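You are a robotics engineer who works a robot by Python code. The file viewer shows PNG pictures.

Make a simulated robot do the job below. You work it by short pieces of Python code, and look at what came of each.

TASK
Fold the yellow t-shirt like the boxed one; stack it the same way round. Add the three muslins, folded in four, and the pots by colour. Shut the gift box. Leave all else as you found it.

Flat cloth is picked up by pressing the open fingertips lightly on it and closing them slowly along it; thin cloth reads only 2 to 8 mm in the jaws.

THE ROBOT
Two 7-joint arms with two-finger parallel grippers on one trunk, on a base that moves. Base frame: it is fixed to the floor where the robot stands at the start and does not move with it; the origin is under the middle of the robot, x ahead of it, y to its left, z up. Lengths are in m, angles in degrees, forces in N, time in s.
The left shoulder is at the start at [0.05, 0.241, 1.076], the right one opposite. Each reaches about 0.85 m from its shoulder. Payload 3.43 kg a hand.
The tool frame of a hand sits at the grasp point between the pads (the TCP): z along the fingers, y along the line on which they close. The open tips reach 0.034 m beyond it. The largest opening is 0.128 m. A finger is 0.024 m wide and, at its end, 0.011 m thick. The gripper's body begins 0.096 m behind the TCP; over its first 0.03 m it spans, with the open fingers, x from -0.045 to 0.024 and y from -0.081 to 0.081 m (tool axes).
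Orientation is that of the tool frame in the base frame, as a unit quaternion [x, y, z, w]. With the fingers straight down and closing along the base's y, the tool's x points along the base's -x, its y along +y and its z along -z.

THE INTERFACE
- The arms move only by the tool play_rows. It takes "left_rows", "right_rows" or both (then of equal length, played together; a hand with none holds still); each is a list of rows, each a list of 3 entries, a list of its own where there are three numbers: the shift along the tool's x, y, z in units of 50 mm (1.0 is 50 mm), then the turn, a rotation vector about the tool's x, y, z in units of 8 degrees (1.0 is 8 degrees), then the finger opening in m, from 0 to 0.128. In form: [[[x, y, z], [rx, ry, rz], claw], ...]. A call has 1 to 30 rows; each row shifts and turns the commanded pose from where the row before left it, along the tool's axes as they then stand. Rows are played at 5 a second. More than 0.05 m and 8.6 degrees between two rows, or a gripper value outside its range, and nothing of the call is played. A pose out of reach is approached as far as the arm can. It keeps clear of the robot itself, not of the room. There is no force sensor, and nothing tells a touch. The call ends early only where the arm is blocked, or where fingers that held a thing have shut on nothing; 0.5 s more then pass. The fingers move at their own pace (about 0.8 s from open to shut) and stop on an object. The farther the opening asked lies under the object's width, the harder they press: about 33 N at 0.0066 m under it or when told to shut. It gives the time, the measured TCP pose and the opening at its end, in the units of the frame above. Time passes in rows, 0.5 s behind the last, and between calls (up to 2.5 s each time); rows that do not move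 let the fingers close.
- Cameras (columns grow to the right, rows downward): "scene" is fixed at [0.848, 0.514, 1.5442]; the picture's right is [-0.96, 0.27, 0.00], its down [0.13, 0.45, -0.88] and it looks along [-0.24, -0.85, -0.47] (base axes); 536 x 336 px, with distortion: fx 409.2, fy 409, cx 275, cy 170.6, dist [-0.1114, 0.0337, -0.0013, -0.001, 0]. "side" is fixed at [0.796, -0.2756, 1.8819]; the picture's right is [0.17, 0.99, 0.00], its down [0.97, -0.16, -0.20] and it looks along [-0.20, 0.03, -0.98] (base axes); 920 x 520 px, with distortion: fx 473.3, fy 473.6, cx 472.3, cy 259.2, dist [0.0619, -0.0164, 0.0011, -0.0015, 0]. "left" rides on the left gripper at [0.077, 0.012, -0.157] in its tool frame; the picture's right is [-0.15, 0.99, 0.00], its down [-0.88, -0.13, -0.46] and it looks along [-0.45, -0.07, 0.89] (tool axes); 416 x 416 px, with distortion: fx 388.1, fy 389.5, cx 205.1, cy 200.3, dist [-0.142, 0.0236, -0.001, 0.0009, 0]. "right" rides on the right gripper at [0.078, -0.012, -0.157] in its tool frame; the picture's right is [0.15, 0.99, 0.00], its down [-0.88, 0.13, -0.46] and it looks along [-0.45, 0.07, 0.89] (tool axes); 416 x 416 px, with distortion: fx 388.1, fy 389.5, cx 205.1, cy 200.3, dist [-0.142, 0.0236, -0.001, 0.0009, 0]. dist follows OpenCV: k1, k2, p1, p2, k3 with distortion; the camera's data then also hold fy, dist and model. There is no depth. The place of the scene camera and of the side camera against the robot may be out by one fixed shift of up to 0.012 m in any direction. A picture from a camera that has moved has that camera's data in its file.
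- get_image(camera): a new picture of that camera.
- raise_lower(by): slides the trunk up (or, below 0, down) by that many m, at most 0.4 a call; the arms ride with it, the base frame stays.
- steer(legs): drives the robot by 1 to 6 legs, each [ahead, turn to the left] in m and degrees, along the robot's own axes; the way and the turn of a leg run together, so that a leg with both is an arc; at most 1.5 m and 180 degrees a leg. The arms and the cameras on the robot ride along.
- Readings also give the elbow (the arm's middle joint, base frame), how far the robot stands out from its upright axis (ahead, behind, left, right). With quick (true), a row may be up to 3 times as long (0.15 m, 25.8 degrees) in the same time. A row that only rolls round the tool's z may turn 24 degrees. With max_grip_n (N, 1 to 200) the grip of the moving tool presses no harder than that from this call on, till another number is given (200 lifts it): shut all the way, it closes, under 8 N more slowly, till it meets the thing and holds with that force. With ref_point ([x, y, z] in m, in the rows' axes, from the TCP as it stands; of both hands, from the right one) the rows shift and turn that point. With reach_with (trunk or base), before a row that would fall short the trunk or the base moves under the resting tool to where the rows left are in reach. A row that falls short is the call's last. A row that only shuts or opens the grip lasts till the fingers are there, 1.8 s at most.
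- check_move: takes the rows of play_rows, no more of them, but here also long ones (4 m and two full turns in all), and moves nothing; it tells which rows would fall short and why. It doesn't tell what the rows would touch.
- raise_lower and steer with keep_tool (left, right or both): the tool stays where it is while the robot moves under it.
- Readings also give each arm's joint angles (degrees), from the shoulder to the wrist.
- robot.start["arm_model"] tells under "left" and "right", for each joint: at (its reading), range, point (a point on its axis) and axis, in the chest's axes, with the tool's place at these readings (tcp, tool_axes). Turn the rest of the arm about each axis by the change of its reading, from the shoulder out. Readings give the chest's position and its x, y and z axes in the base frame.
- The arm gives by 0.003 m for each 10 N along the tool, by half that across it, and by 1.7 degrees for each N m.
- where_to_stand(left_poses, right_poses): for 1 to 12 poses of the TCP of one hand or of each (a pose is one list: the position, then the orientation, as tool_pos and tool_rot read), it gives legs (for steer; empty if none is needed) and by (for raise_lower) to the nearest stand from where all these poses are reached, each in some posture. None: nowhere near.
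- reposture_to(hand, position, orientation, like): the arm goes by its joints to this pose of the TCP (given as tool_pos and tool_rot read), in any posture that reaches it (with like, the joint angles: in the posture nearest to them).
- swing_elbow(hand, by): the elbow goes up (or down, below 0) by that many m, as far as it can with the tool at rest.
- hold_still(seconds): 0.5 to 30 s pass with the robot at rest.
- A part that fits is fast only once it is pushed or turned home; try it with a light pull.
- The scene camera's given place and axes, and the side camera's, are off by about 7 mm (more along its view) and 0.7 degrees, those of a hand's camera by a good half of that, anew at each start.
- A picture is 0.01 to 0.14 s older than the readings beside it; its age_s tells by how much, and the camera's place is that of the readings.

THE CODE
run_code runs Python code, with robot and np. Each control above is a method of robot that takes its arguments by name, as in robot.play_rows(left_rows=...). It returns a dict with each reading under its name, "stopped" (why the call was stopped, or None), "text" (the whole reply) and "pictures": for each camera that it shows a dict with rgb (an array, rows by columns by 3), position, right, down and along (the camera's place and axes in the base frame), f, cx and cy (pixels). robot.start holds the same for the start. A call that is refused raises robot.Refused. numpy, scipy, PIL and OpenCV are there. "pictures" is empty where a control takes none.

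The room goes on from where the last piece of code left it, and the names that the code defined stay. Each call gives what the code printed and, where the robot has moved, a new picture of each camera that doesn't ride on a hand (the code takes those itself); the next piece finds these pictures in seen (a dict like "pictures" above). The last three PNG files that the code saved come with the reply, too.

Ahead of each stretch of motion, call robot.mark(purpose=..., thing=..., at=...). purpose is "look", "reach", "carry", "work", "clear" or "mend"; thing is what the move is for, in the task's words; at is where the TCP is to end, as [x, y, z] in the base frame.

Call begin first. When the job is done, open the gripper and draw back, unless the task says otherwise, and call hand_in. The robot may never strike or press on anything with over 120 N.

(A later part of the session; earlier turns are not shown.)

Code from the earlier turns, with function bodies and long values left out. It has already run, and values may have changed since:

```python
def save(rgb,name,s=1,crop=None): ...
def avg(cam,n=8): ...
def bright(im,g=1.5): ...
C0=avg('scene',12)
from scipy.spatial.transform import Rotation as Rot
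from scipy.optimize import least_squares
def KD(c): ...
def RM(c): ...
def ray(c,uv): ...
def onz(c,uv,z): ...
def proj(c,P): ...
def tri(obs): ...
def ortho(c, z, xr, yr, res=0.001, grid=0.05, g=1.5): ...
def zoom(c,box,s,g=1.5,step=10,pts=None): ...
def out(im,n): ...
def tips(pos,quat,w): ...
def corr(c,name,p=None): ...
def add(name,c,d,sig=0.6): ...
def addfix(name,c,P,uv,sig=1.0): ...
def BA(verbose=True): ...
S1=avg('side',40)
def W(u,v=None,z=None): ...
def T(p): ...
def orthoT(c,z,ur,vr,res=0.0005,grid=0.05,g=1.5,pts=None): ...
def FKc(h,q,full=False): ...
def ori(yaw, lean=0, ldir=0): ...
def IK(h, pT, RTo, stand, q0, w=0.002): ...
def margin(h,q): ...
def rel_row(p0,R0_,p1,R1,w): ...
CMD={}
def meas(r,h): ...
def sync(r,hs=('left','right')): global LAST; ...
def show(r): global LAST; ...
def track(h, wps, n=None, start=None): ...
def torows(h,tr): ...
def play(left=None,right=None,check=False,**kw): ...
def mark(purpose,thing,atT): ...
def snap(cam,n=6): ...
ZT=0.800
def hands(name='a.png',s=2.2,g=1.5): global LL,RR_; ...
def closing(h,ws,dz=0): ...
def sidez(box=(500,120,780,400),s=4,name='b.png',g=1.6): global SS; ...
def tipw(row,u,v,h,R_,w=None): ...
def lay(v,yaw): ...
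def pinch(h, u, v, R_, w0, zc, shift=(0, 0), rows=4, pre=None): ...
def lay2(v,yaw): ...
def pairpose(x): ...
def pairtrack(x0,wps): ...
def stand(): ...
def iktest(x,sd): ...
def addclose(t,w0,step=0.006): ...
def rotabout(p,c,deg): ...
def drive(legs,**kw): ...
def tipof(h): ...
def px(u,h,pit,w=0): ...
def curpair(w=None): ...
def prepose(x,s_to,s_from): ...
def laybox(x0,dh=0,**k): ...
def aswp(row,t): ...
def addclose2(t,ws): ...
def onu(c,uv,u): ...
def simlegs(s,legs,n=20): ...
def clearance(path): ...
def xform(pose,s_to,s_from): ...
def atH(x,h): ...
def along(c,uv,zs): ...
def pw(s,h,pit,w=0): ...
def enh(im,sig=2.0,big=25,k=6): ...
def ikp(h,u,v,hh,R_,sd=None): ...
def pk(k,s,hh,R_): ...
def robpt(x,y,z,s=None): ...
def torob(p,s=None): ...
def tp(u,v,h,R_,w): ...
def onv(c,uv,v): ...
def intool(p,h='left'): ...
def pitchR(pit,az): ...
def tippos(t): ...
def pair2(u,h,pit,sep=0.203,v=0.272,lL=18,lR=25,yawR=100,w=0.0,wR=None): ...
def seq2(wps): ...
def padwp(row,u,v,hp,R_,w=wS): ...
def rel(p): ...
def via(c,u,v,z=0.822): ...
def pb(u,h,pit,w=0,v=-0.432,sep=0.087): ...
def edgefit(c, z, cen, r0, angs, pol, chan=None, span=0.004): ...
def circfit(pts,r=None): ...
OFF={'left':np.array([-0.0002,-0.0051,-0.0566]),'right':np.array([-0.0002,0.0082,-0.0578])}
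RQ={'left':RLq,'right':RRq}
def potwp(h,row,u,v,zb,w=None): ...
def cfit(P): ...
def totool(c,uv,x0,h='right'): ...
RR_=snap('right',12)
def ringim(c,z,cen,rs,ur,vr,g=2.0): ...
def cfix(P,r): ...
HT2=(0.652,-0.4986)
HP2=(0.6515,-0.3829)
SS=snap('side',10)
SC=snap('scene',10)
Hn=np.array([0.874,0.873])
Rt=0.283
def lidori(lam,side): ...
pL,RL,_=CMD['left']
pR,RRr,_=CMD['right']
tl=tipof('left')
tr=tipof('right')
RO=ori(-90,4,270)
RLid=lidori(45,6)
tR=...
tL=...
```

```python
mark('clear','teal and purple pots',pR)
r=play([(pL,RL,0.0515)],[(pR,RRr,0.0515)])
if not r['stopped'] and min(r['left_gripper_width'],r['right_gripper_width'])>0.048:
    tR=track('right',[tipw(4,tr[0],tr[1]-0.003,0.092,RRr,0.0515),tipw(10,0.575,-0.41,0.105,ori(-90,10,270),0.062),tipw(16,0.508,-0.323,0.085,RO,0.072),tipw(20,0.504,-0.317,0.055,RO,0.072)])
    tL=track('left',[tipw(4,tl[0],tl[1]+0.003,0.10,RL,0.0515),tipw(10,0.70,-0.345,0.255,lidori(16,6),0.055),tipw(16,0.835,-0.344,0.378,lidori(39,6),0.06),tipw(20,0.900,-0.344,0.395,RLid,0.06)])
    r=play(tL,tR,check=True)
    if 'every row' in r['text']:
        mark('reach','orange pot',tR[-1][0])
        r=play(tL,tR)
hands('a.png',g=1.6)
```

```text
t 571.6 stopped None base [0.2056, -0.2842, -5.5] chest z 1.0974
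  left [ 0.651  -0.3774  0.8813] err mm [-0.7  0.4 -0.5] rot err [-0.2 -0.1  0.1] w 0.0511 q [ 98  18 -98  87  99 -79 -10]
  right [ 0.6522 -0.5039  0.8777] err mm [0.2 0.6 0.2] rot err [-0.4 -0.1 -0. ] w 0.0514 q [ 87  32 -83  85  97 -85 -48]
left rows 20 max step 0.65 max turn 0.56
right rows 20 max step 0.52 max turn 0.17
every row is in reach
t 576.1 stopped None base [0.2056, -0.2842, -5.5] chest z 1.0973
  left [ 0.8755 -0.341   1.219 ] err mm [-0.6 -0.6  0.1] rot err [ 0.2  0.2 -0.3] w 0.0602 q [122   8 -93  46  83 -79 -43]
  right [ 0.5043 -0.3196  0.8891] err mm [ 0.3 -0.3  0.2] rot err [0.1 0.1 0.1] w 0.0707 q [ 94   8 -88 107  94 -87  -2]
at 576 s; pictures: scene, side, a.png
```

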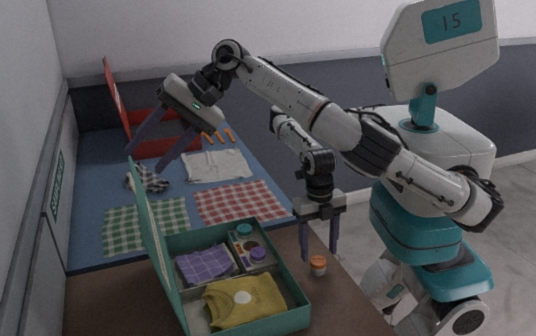

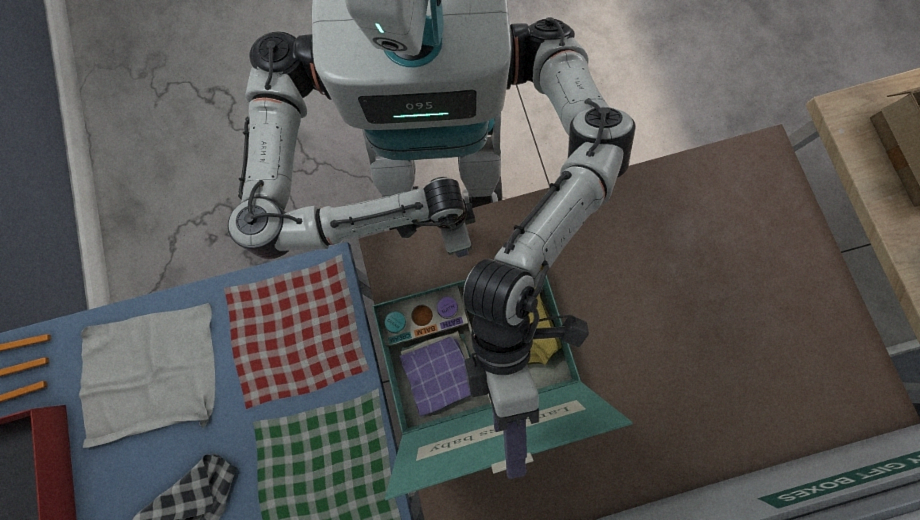

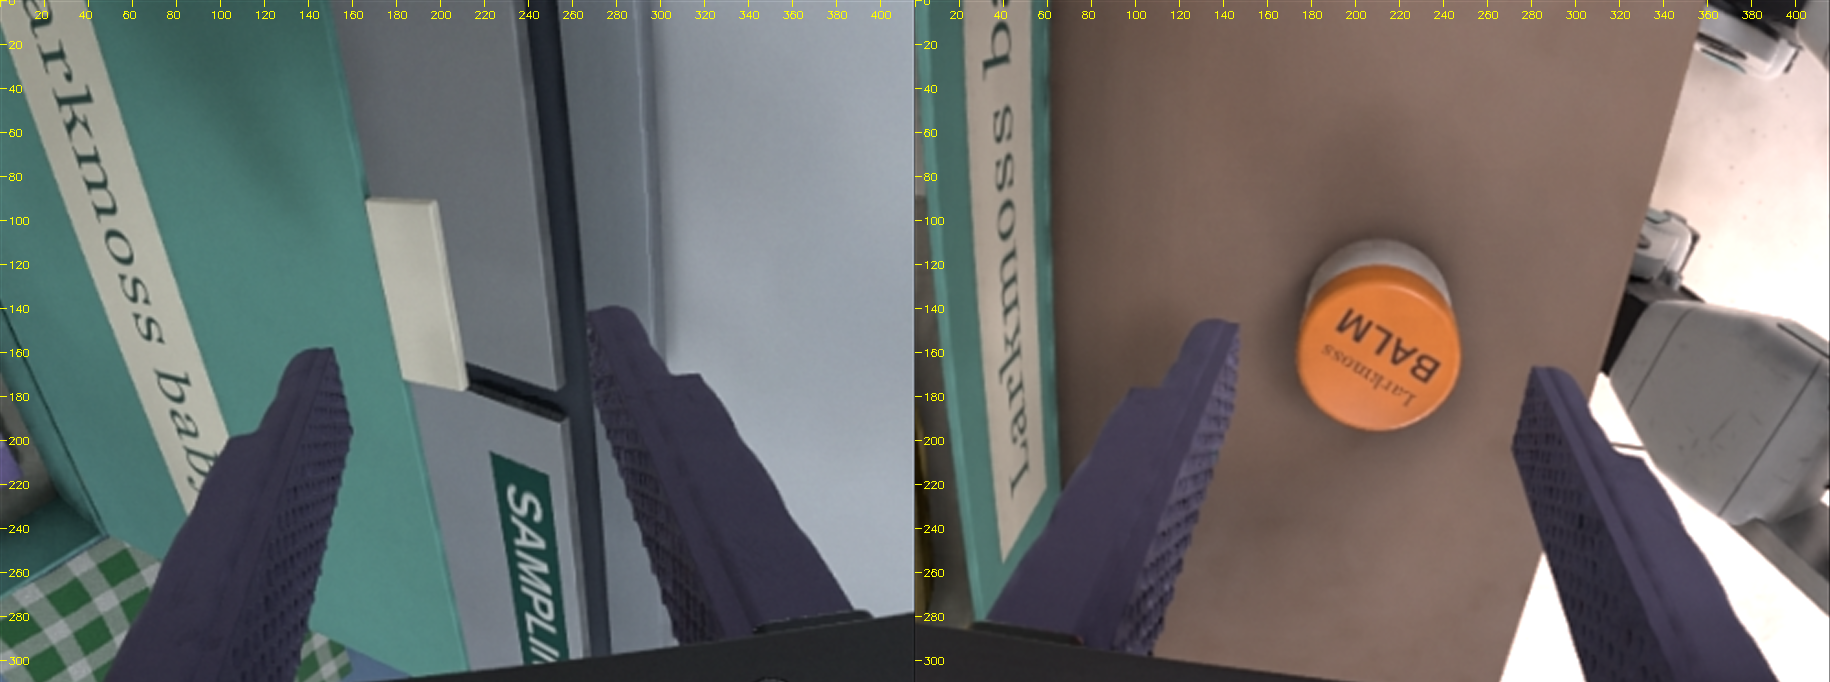

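```python
P=edgefit(RR_,0.8395,(0.504,-0.317),0.0213,np.arange(0,181,10),-1,chan=[1,0,-1]);print(cfit(P))
print(type(S1),type(C0))
SS=snap('side',10);SC=snap('scene',10)
out(np.vstack([zoom(S1,(0,0,920,520),1.6,1.4,100),zoom(SS,(0,0,920,520),1.6,1.4,100)]),'a.png')
out(np.vstack([zoom(C0,(0,0,536,336),2.4,1.4,100),zoom(SC,(0,0,536,336),2.4,1.4,100)]),'b.png')
```

```text
(array([ 0.505 , -0.3178]), np.float64(0.0213), np.float64(0.0001))
<class 'dict'> <class 'dict'>
at 576 s; pictures: a.png, b.png
```

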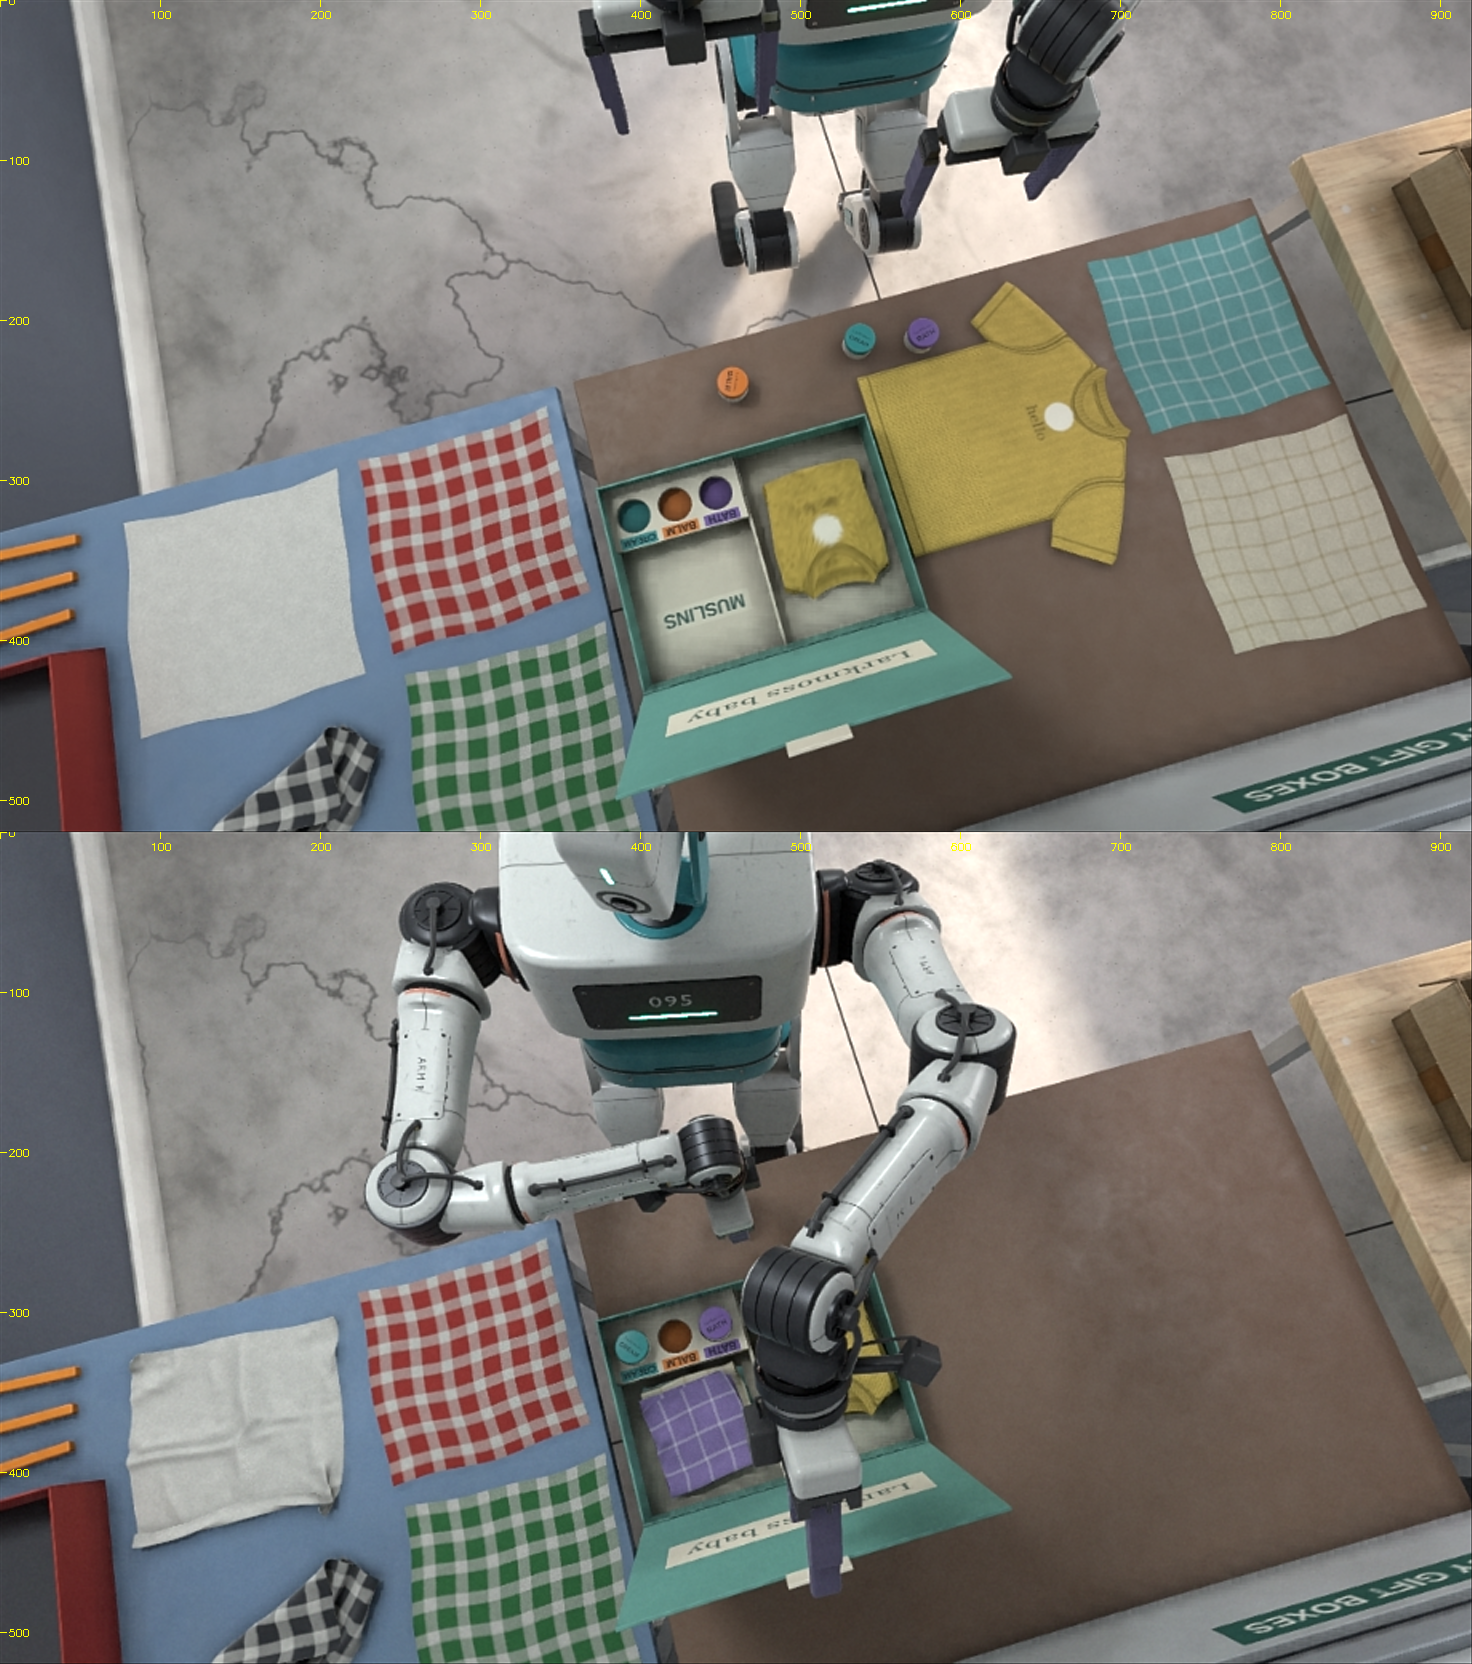

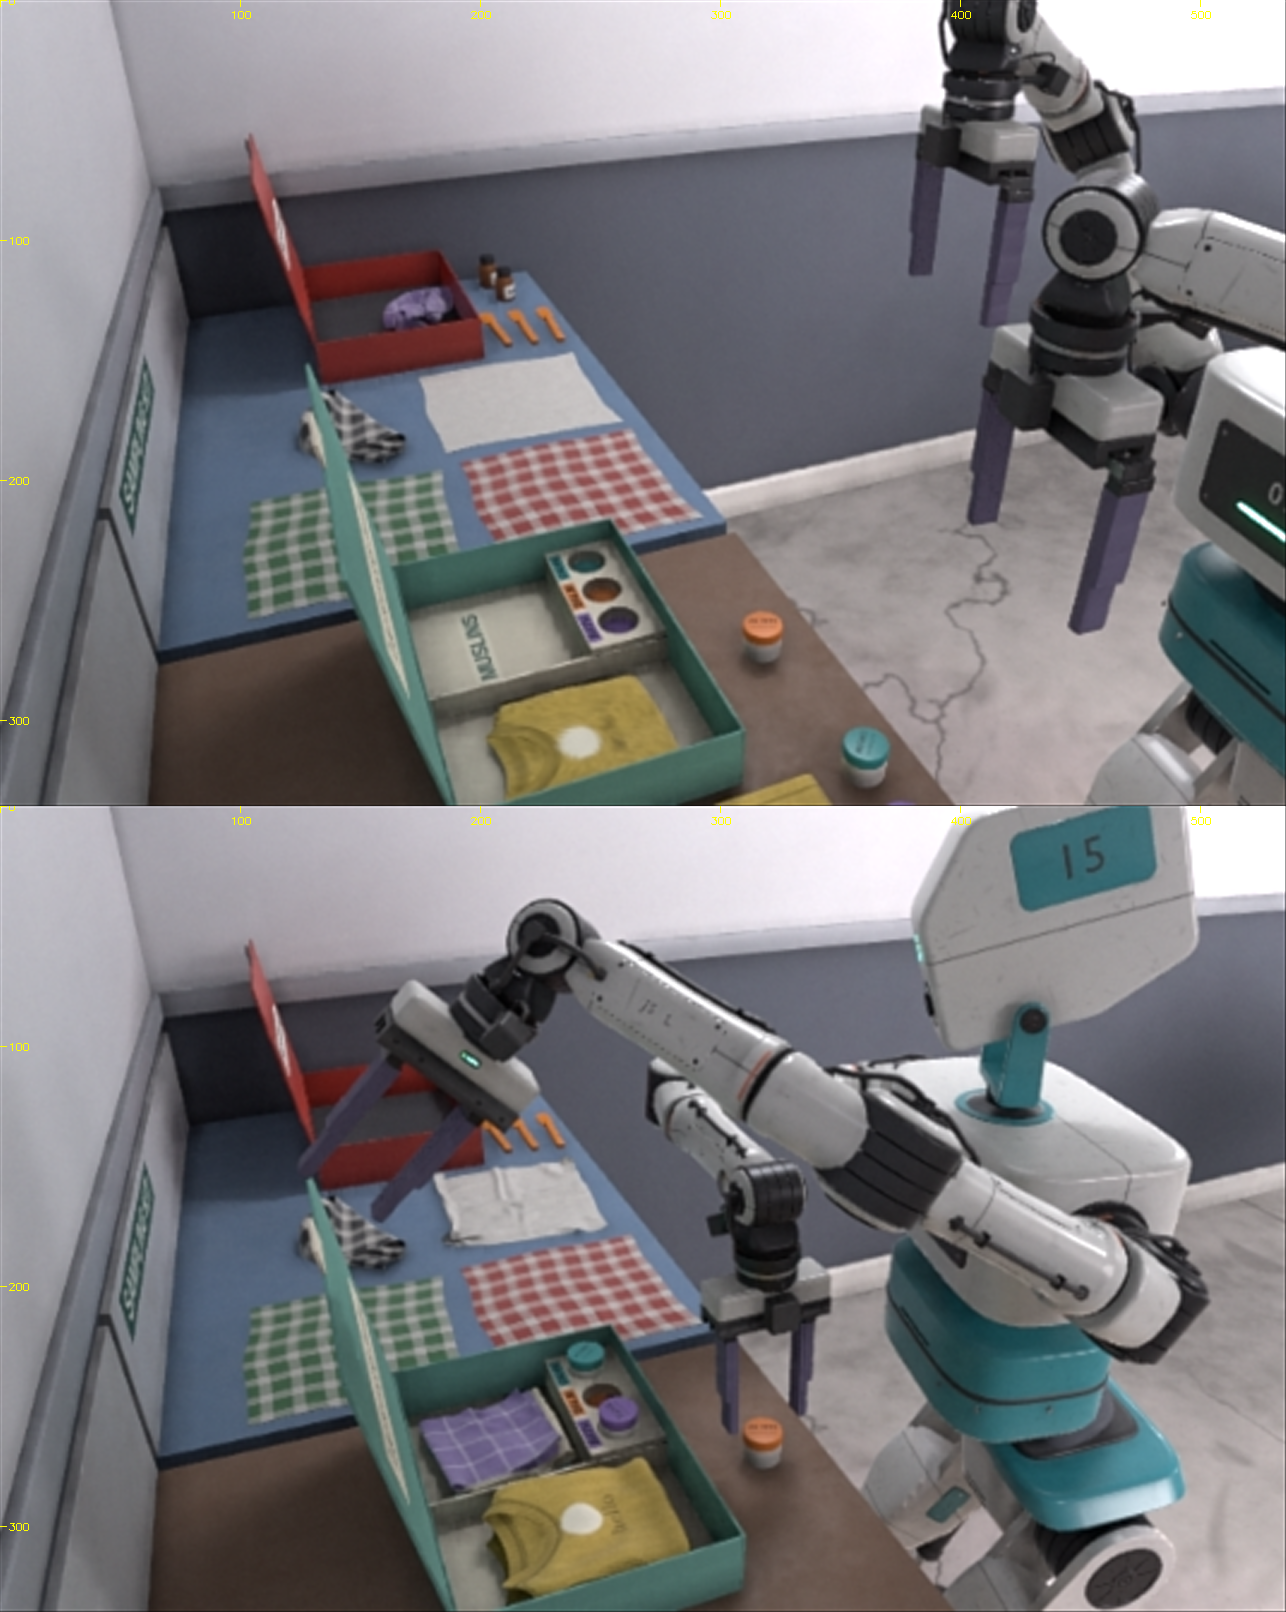

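```python
t=track('right',[tipw(5,0.5048,-0.3171,0.0185,RO,0.064)])
p,R_,w=t[-1]
t+= [(p,R_,0.054),(p,R_,0.045),(p,R_,0.038),(p,R_,0.0)]
mark('reach','orange pot',p)
r=play(None,t)
RR_=snap('right',10)
P=edgefit(RR_,0.8395,(0.505,-0.3178),0.0213,np.arange(40,141,10),-1,chan=[1,0,-1]);CEN=np.array([0.505,-0.3178]);print(cfit(P),cfix(P,0.0213))
out(zoom(RR_,(60,60,380,320),4,1.6,20),'a.png')
```

```text
t 578.7 stopped None base [0.2056, -0.2842, -5.5] chest z 1.0971
  left [ 0.8756 -0.3411  1.2189] err mm [-0.5 -0.6 -0. ] rot err [ 0.2  0.1 -0.1] w 0.0602 q [122   8 -93  46  83 -79 -43]
  right [ 0.5054 -0.3193  0.8528] err mm [0.6 0.1 0.4] rot err [0.1 0.1 0.1] w 0.0423 q [ 91   8 -92 107  90 -84  -2]
(array([ 0.5058, -0.3178]), np.float64(0.0207), np.float64(4e-05)) (array([ 0.5058, -0.3185]), np.float64(0.0001))
at 579 s; pictures: scene, side, a.png
```

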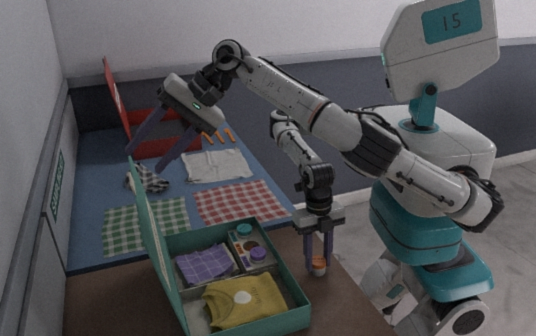

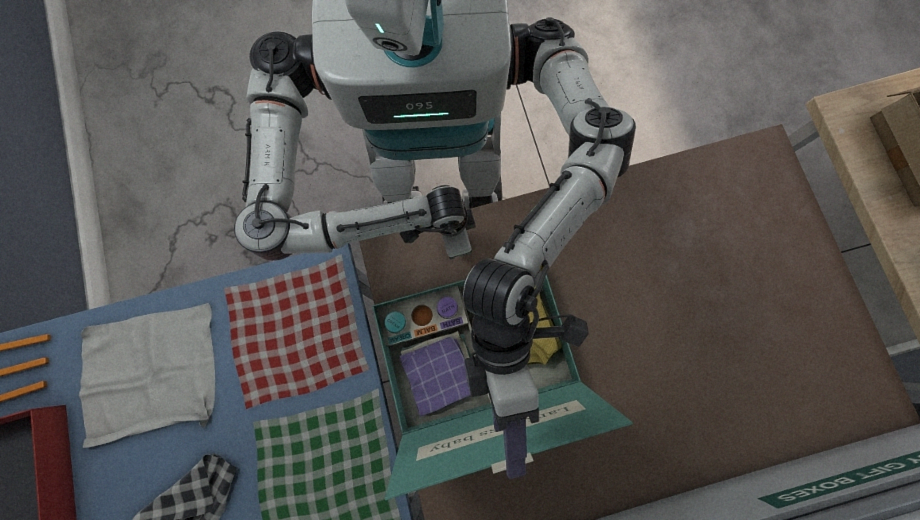

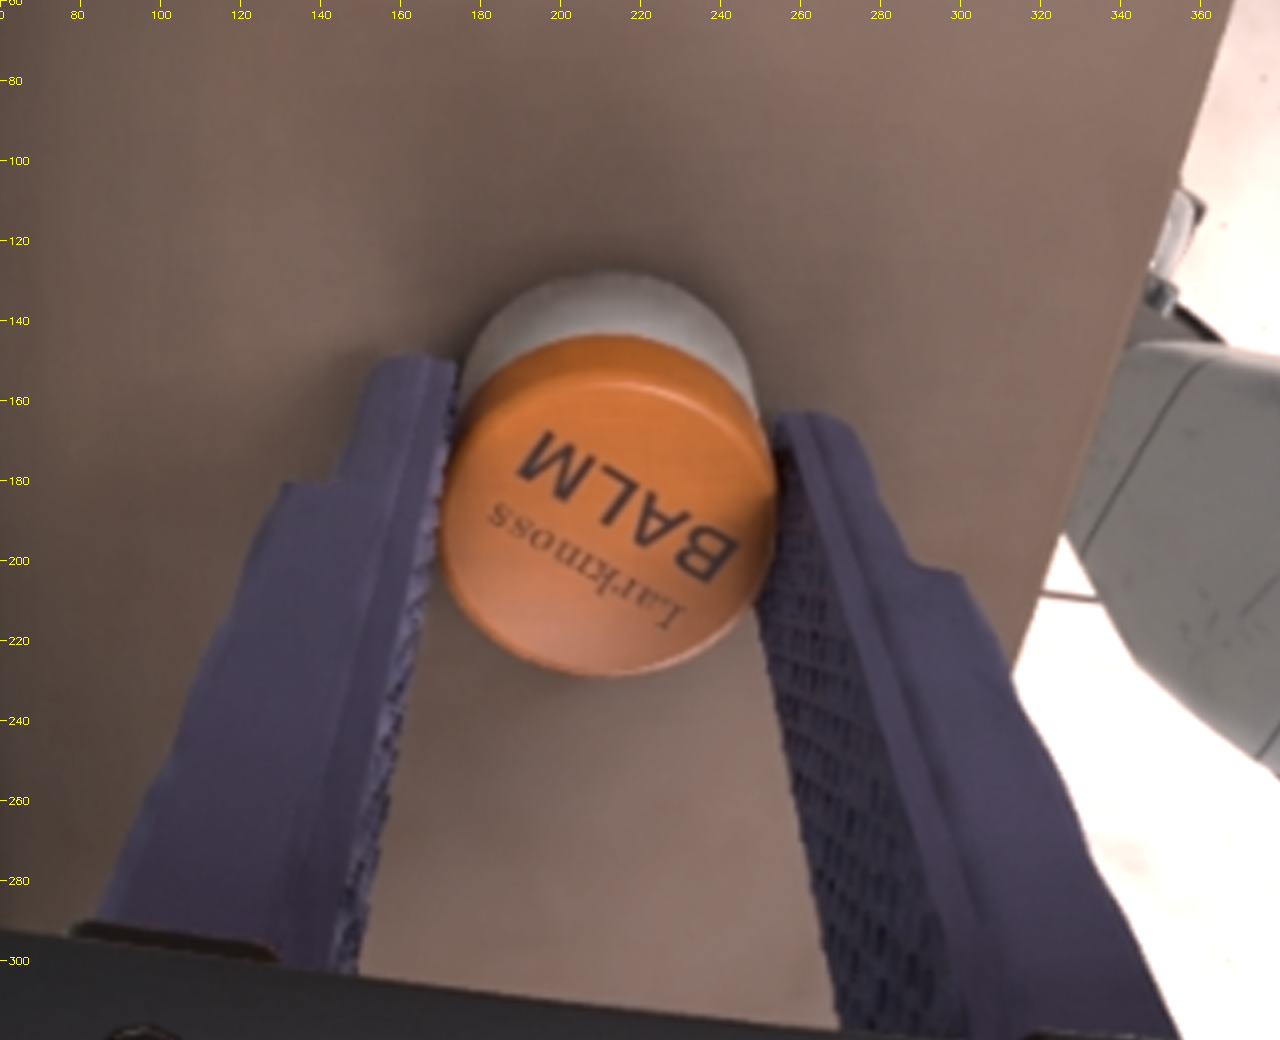

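```python
RQ['right']=RO;OFF['right']=np.array([0.0002,0.0015,-0.0528]);HO=(0.6516,-0.4407)
t=track('right',[potwp('right',4,0.506,-0.3195,0.832),potwp('right',8,0.530,-0.342,0.886),potwp('right',12,0.60,-0.405,0.899),potwp('right',16,0.649,-0.439,0.889),potwp('right',20,*HO,0.860)])
r=play(None,t,check=True)
print([(x[0]+OFF['right']).round(3).tolist() for x in t[7:]])
if 'every row' in r['text']:
    mark('carry','orange pot',t[-1][0])
    r=play(None,t)
    RR_=snap('right',12)
    ur=(0.62,0.685);vr=(-0.535,-0.35)
    hs=[(H,0.0233,(255,0,0)) for H in (HO,)];ps=[(H,0.0213,(0,255,0)) for H in (HO,)]
    out(np.vstack([ringim(RR_,0.841,0,hs,ur,vr),ringim(RR_,0.860,0,ps,ur,vr)]),'a.png')
    out(zoom(RR_,(60,20,380,320),3.5,1.6,20),'b.png')
    for nm,c,z,cen,r0,angs,pol in [('hole',RR_,0.841,HO,0.0233,np.arange(200,341,7),1),('base',RR_,0.860,HO,0.0213,np.arange(220,321,7),-1)]:
        P=edgefit(c,z,cen,r0,angs,pol,span=0.003);CEN=np.array(cen);print(nm,cfit(P),cfix(P,r0))
```

```text
right rows 20 max step 0.55 max turn 0.0
every row is in reach
[[0.53, -0.342, 0.886], [0.543, -0.354, 0.891], [0.562, -0.372, 0.895], [0.583, -0.39, 0.898], [0.6, -0.405, 0.899], [0.616, -0.416, 0.898], [0.631, -0.427, 0.896], [0.643, -0.435, 0.893], [0.649, -0.439, 0.889], [0.65, -0.44, 0.882], [0.651, -0.44, 0.873], [0.651, -0.441, 0.864], [0.652, -0.441, 0.86]]
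t 583.1 stopped None base [0.2056, -0.2842, -5.5] chest z 1.0969
  left [ 0.8757 -0.3412  1.2189] err mm [-0.4 -0.7 -0. ] rot err [ 0.2  0.1 -0.1] w 0.0602 q [122   8 -93  46  83 -79 -43]
  right [ 0.6516 -0.4416  0.9129] err mm [0.2 0.6 0.1] rot err [-0.2 -0.1  0. ] w 0.0423 q [ 94  18 -87  82  96 -92 -37]
hole (array([ 0.652 , -0.4402]), np.float64(0.0229), np.float64(0.00011)) (array([ 0.652 , -0.4397]), np.float64(0.00015))
base (array([ 0.6515, -0.4381]), np.float64(0.0223), np.float64(4e-05)) (array([ 0.6515, -0.4392]), np.float64(0.00011))
at 583 s; pictures: scene, side, a.png, b.png
```

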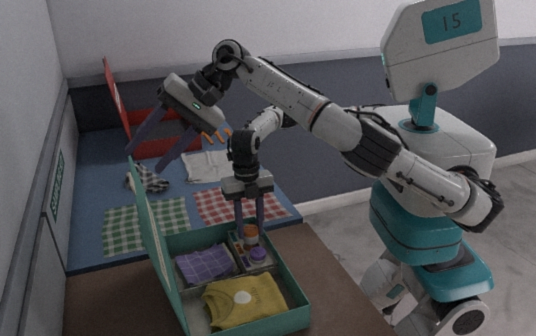

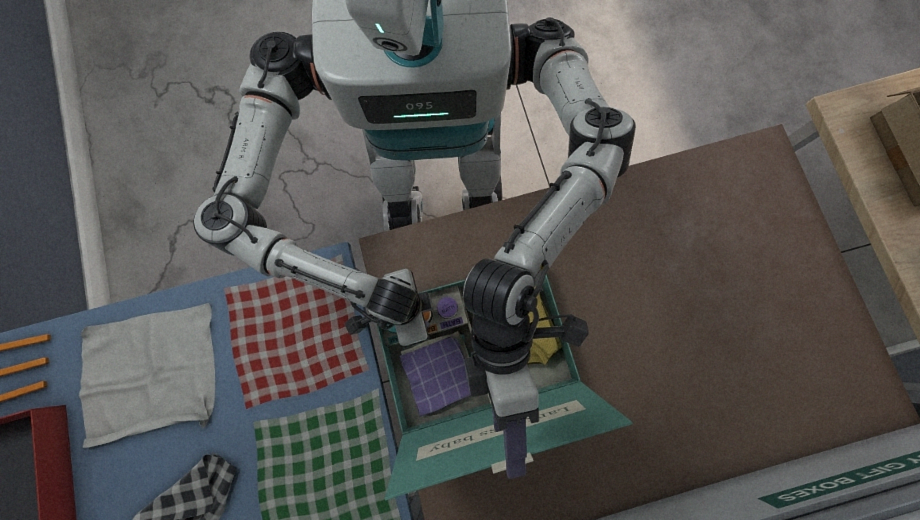

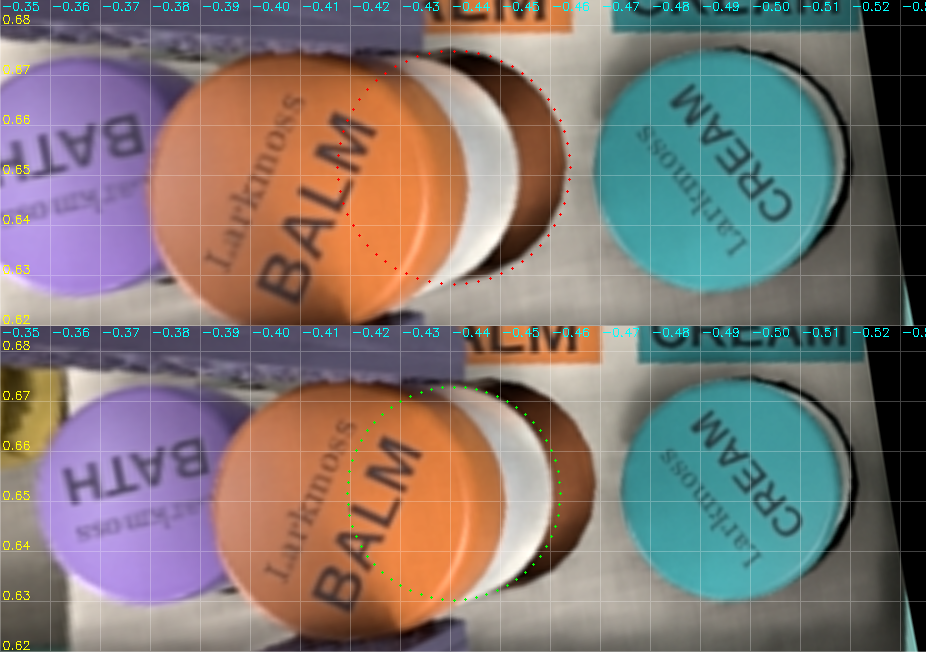

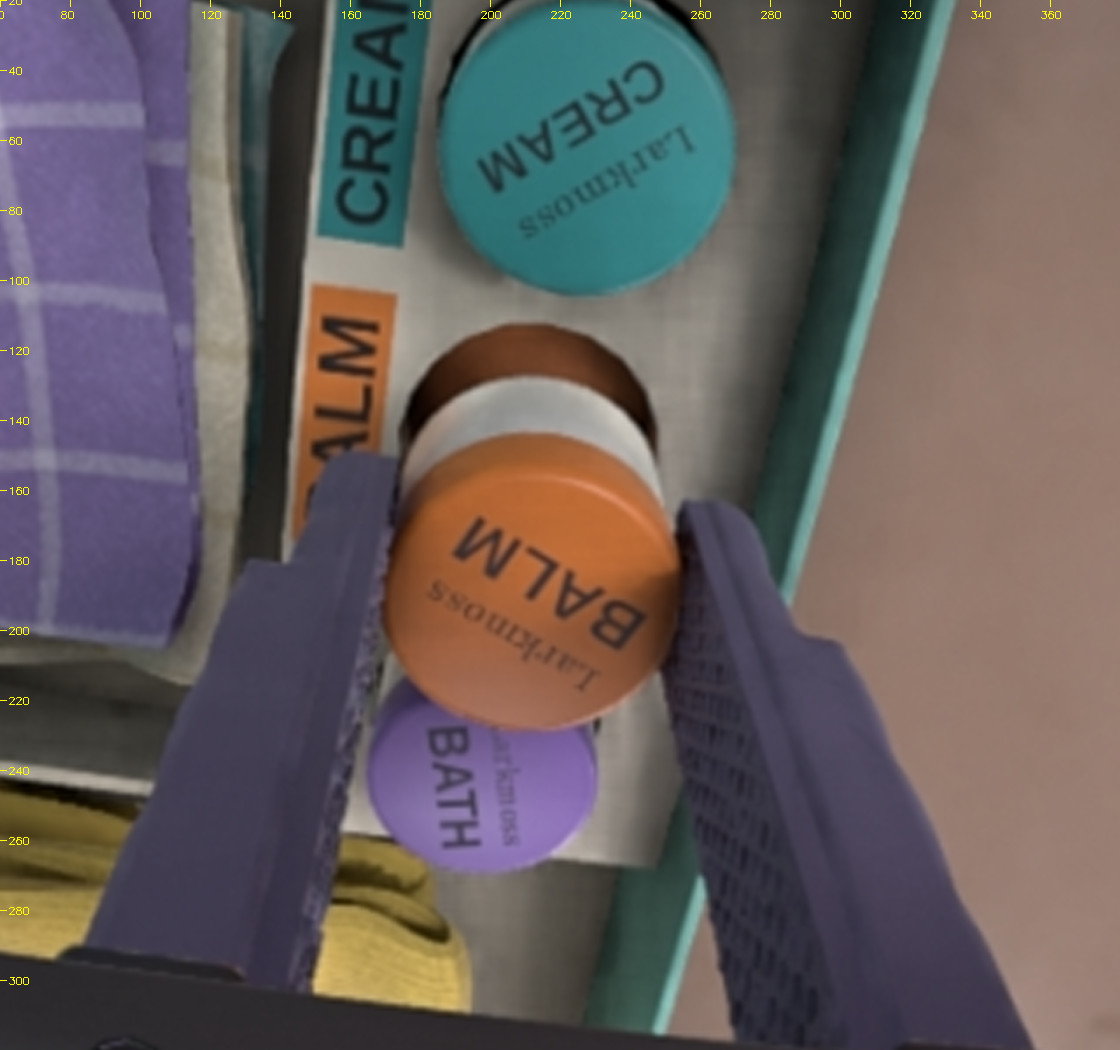

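```python
HO2=(0.652,-0.4408)
t=track('right',[potwp('right',4,*HO2,0.843),potwp('right',8,*HO2,0.8258)])
mark('carry','orange pot',t[-1][0])
r=play(None,t)
RR_=snap('right',8);out(zoom(RR_,(60,20,380,320),3.5,1.6,20),'b.png')
```

```text
t 585.1 stopped None base [0.2056, -0.2842, -5.5] chest z 1.0969
  left [ 0.8757 -0.3411  1.2189] err mm [-0.4 -0.6 -0. ] rot err [ 0.2  0.1 -0.1] w 0.0602 q [122   8 -93  46  83 -79 -43]
  right [ 0.6525 -0.4417  0.8785] err mm [ 0.7  0.6 -0.1] rot err [-0.2 -0.1  0. ] w 0.0423 q [ 91  18 -88  82  93 -89 -37]
at 585 s; pictures: scene, side, b.png
```

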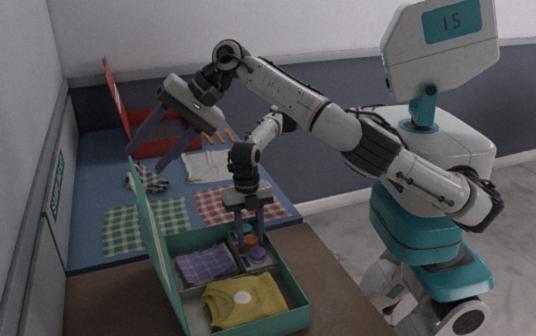

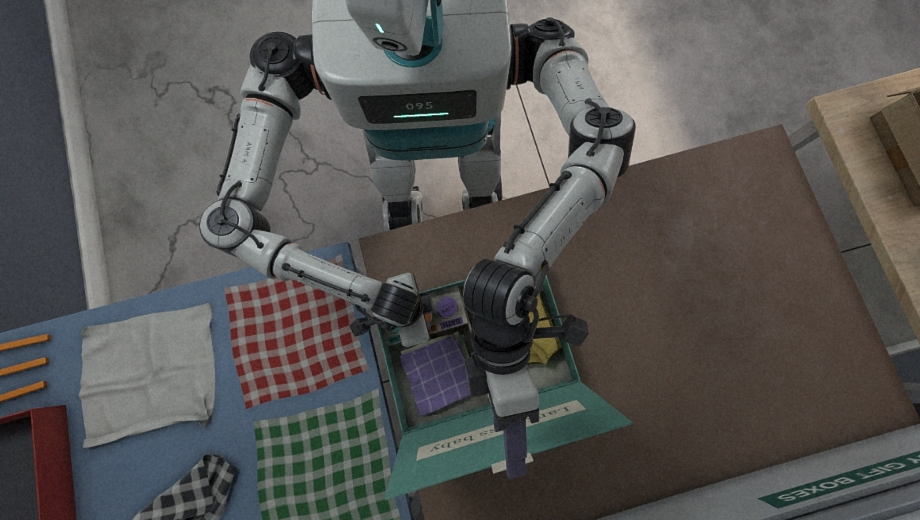

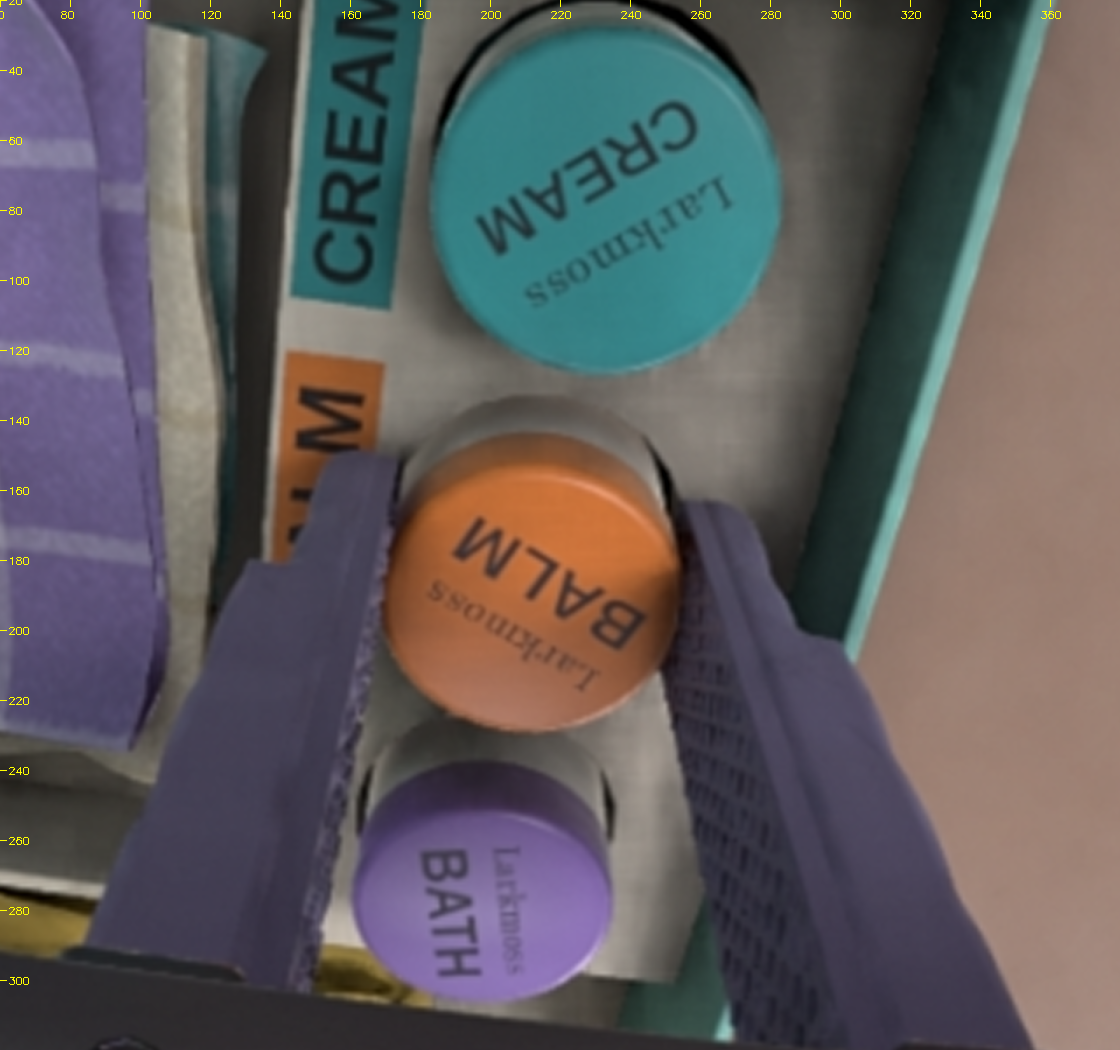

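```python
LL=snap('left',12)
out(np.hstack([zoom(LL,(150,70,240,200),7,1.3,10),zoom(LL,(0,170,110,300),7,1.8,10)]),'a.png')
out(zoom(S1,(370,360,650,510),6,1.4,10),'b.png')
```

```text
at 585 s; pictures: a.png, b.png
```

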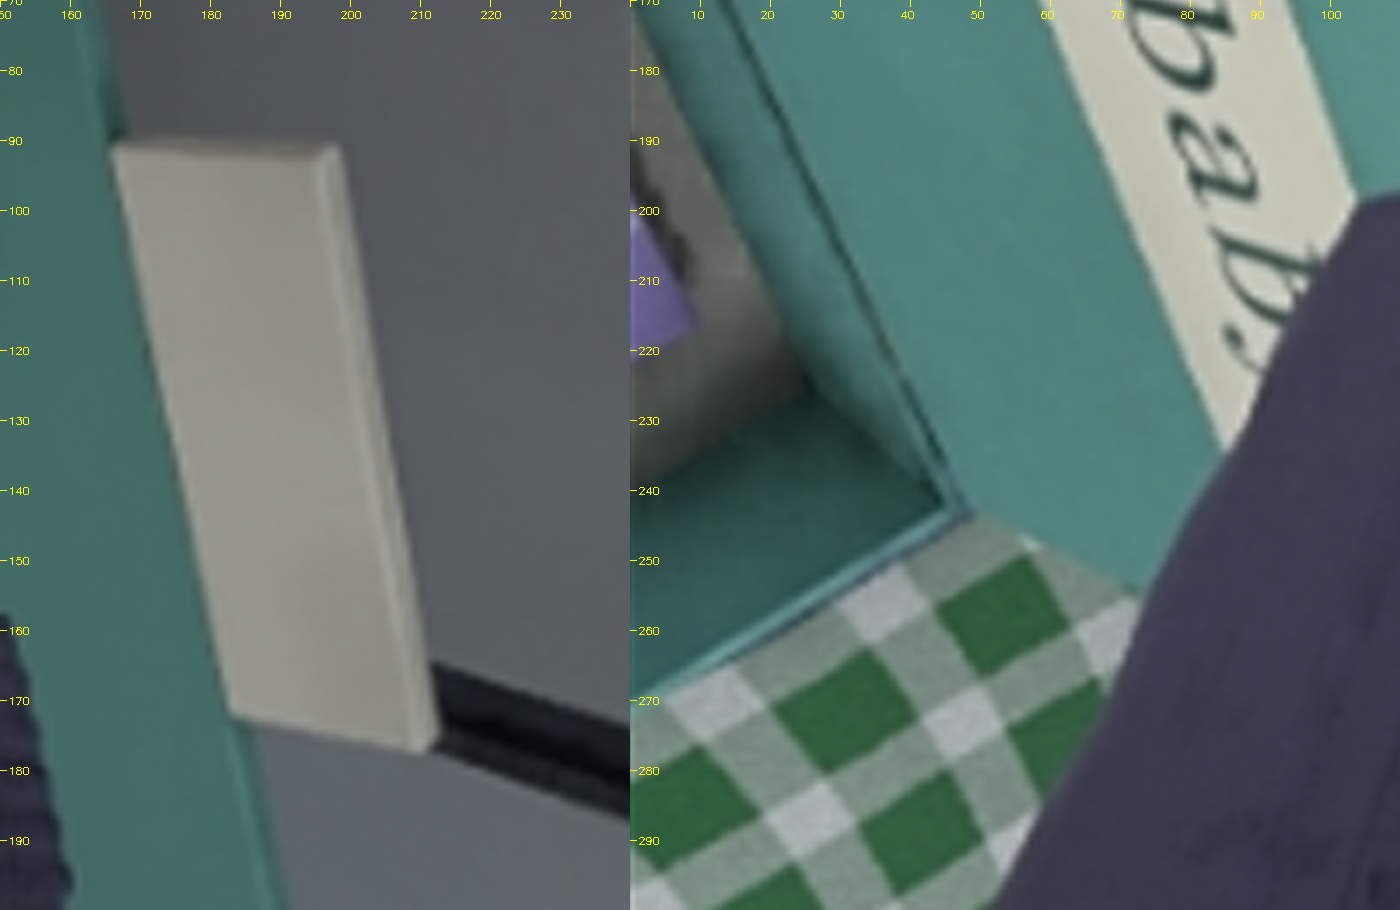

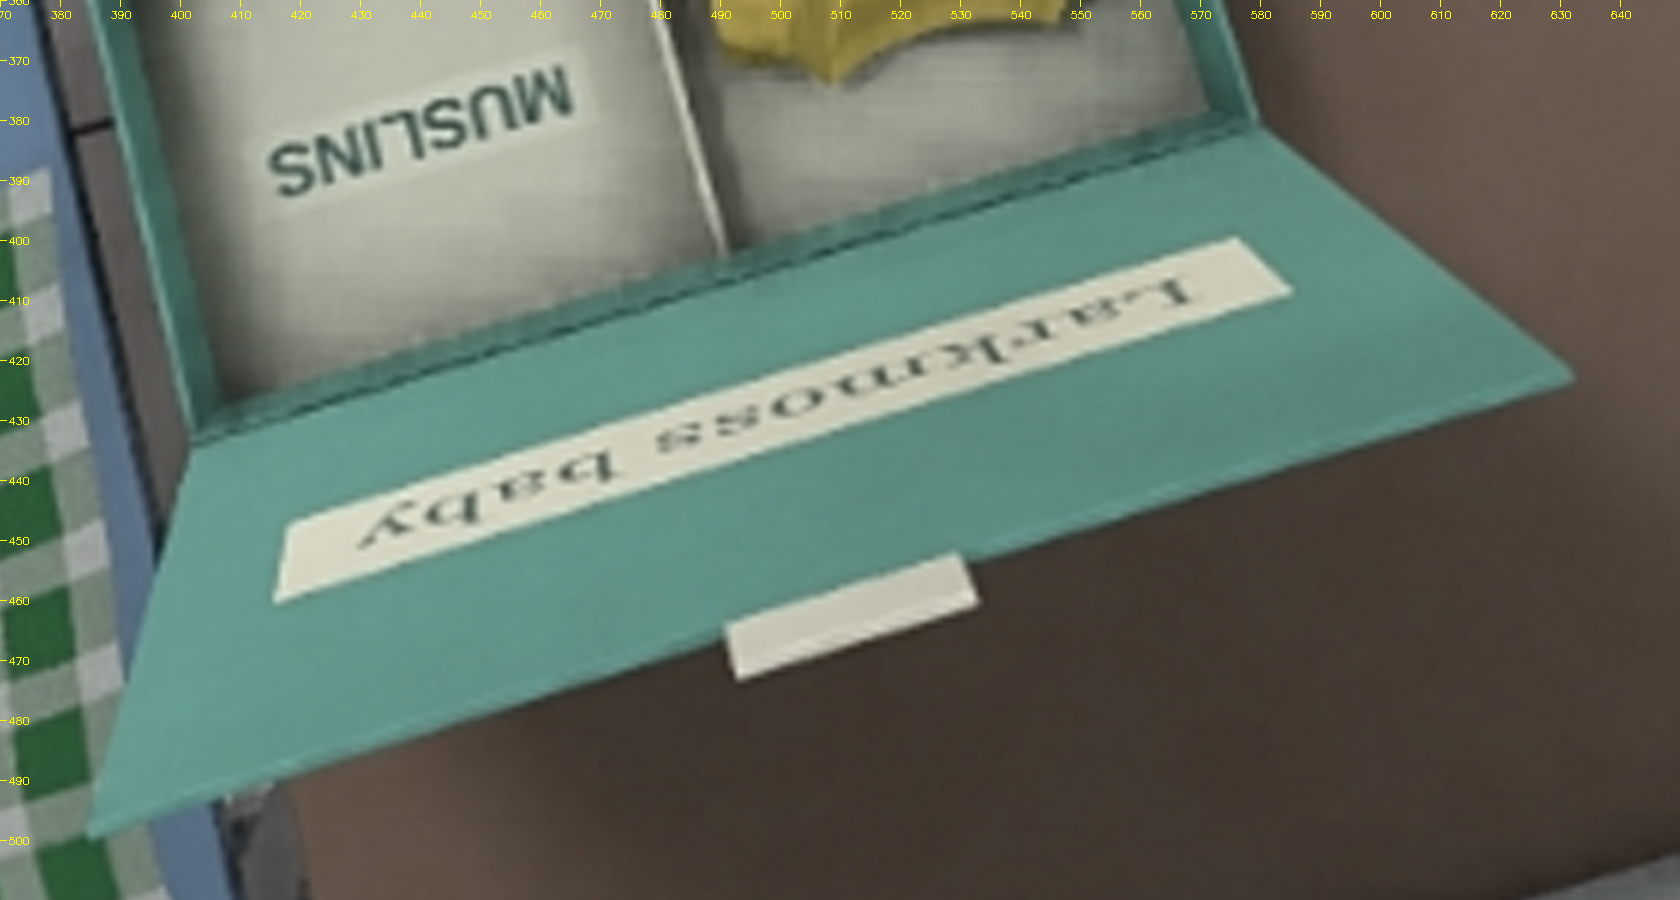

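```python
for nm,a,b in [('base L',(165.8,91),(529.7,451.7)),('tip L outer',(198.6,91),(533.3,460.4)),('base R',(182.6,171.8),(490.5,464.2)),('tip R outer',(213,176),(493,473.5)),('hinge R',(49.5,243.5),(402,434.8)),('label low R',(85,234.5),(418,447.2))]:
    p,e=tri([(LL,a),(S1,b)]);print(nm,T(p).round(4),e)
for uv in [(633,423),(384.5,499.5),(580,381),(402,434.8)]:
    print(uv,[T(onz(S1,uv,z)).round(4) for z in (0.873,1.137)])
p,e=tri([(C0,(127.7,151)),(S1,(384.5,499.5))]);print(T(p).round(4),e)
```

```text
base L [ 0.9142 -0.3144  1.1468] [array([-1.3,  3.1]), array([1.3, 0.6])]
tip L outer [ 0.9217 -0.3144  1.1679] [array([-1.1,  2.8]), array([1.2, 0.5])]
base R [ 0.9169 -0.3737  1.1419] [array([-2.2,  3.5]), array([1.6, 1.2])]
tip R outer [ 0.924  -0.3735  1.1647] [array([-1.7,  3. ]), array([1.4, 1. ])]
hinge R [ 0.8729 -0.5353  0.875 ] [array([-2.1,  1.8]), array([0.8, 1.7])]
label low R [ 0.8936 -0.4964  0.9609] [array([-3.2,  3.3]), array([1.6, 2.5])]
(633, 423) [array([ 0.9728, -0.084 ,  0.873 ]), array([ 0.9175, -0.1562,  1.137 ])]
(384.5, 499.5) [array([ 0.9739, -0.5963,  0.873 ]), array([ 0.9183, -0.5345,  1.137 ])]
(580, 381) [array([ 0.8681, -0.16  ,  0.873 ]), array([ 0.8402, -0.2123,  1.137 ])]
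(402, 434.8) [array([ 0.8696, -0.5364,  0.873 ]), array([ 0.8413, -0.4903,  1.137 ])]
[ 0.9118 -0.5356  1.1267] [array([-3.7, -0.3]), array([-0.5, -6.7])]
at 585 s; pictures: none, as the robot has not moved
```

```python
obs=np.array([(165.8,91),(182.6,171.8),(195,93),(209.5,177.6),(198.6,91),(213,176)])
for wd in (0.059,0.060,0.061):
    def f(x):
        ub,zb,ut,zt,v0,th=x;e=np.array([ut-ub,zt-zb]);e/=np.linalg.norm(e);n=np.array([e[1],-e[0]])*th
        P=np.array([[ub,v0+wd/2,zb],[ub,v0-wd/2,zb],[ut,v0+wd/2,zt],[ut,v0-wd/2,zt],[ut+n[0],v0+wd/2,zt+n[1]],[ut+n[0],v0-wd/2,zt+n[1]]])
        return (proj(LL,W(P))-obs).ravel()
    s=least_squares(f,[0.915,1.144,0.92,1.166,-0.344,0.003]);x=s.x
    print(wd,x.round(4),np.abs(s.fun).max().round(2),'R base',np.hypot(x[0]-0.874,x[1]-0.873).round(4),'R tip',np.hypot(x[2]-0.874,x[3]-0.873).round(4),'ang',np.degrees(np.arctan2(x[2]-0.874,x[3]-0.873)).round(1))
print(T(onz(LL,(49.5,243.5),0.873)),T(onz(LL,(45,242.5),0.873)))
print(T(np.array(LL['position'])))
```

```text
0.059 [ 0.9232  1.1367  0.9267  1.1602 -0.346   0.0035] 0.46 R base 0.2683 R tip 0.292 ang 10.4
0.06 [ 0.9257  1.1334  0.9292  1.1573 -0.3477  0.0036] 0.46 R base 0.2655 R tip 0.2897 ang 11.0
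0.061 [ 0.9282  1.1301  0.9318  1.1544 -0.3494  0.0036] 0.46 R base 0.2627 R tip 0.2873 ang 11.6
[ 0.8769 -0.5358  0.873 ] [ 0.8721 -0.5308  0.873 ]
[ 0.7771 -0.2469  1.3319]
at 585 s; pictures: none, as the robot has not moved
```

```python
Hn=np.array([0.875,0.8755]);Rt=0.2915;TH0=100.4;VT=-0.345
def cage(th,lam,D,c=0.004,side=6,wmin=0.02):
    a=np.radians(th);l=np.radians(lam);E=Hn+Rt*np.array([-np.cos(a),np.sin(a)]);d=np.array([np.sin(l),-np.cos(l)]);n=np.array([np.cos(l),np.sin(l)])
    rho=np.radians(th-(90-lam));q=E+D*d-D*np.tan(rho)/2*n;w=max(wmin,D*abs(np.tan(rho))+0.0035/np.cos(rho)+2*c)
    return tp(q[0],VT,q[1]-ZT,lidori(lam,side),w)
c0=cage(TH0,45,0.022);print(tippos(c0),c0[2])
pR,RRr,_=CMD['right'];tr=tipof('right')
RP=ori(-90,30,270)
wR=[tipw(4,tr[0],tr[1]-0.001,0.092,RRr,0.0515),tipw(10,0.60,-0.52,0.135,ori(-90,15,270),0.085),tipw(17,0.52,-0.63,0.165,RP,0.128)]
tR=track('right',wR,start=(pR,RRr,0.0515))
tL=track('left',[(5,None,None,None),(17,c0[0],c0[1],0.056)])
r=play(tL,tR,check=True)
if 'every row' in r['text']:
    mark('clear','orange pot',pR)
    r=play(None,[(pR,RRr,0.0515)])
    if not r['stopped'] and r['right_gripper_width']>0.048:
        mark('reach','gift box lid',c0[0])
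        r=play(tL,tR)
    hands('a.png')
```

```text
[ 0.9319 -0.345   1.1354] 0.04605448293832484
left rows 17 max step 0.17 max turn 0.0
right rows 17 max step 0.55 max turn 0.36
every row is in reach
t 585.9 stopped None base [0.2056, -0.2842, -5.5] chest z 1.0969
  left [ 0.8756 -0.3411  1.2189] err mm [-0.5 -0.6 -0. ] rot err [ 0.2  0.1 -0.1] w 0.0602 q [122   8 -93  46  83 -79 -43]
  right [ 0.6525 -0.4417  0.8784] err mm [ 0.7  0.6 -0.2] rot err [-0.2 -0.1  0. ] w 0.0511 q [ 91  18 -88  82  93 -89 -37]
t 589.7 stopped None base [0.2056, -0.2842, -5.5] chest z 1.096
  left [ 0.908  -0.3425  1.1591] err mm [ 0.  -1.  -0.2] rot err [ 0.3  0.2 -0.3] w 0.057 q [116   8 -94  46  79 -73 -42]
  right [ 0.5208 -0.6469  0.9942] err mm [ 0.8  0.1 -0.2] rot err [ 0.   0.1 -0.1] w 0.1281 q [ 89  68 -70 101 121 -96 -62]
at 590 s; pictures: scene, side, a.png
```

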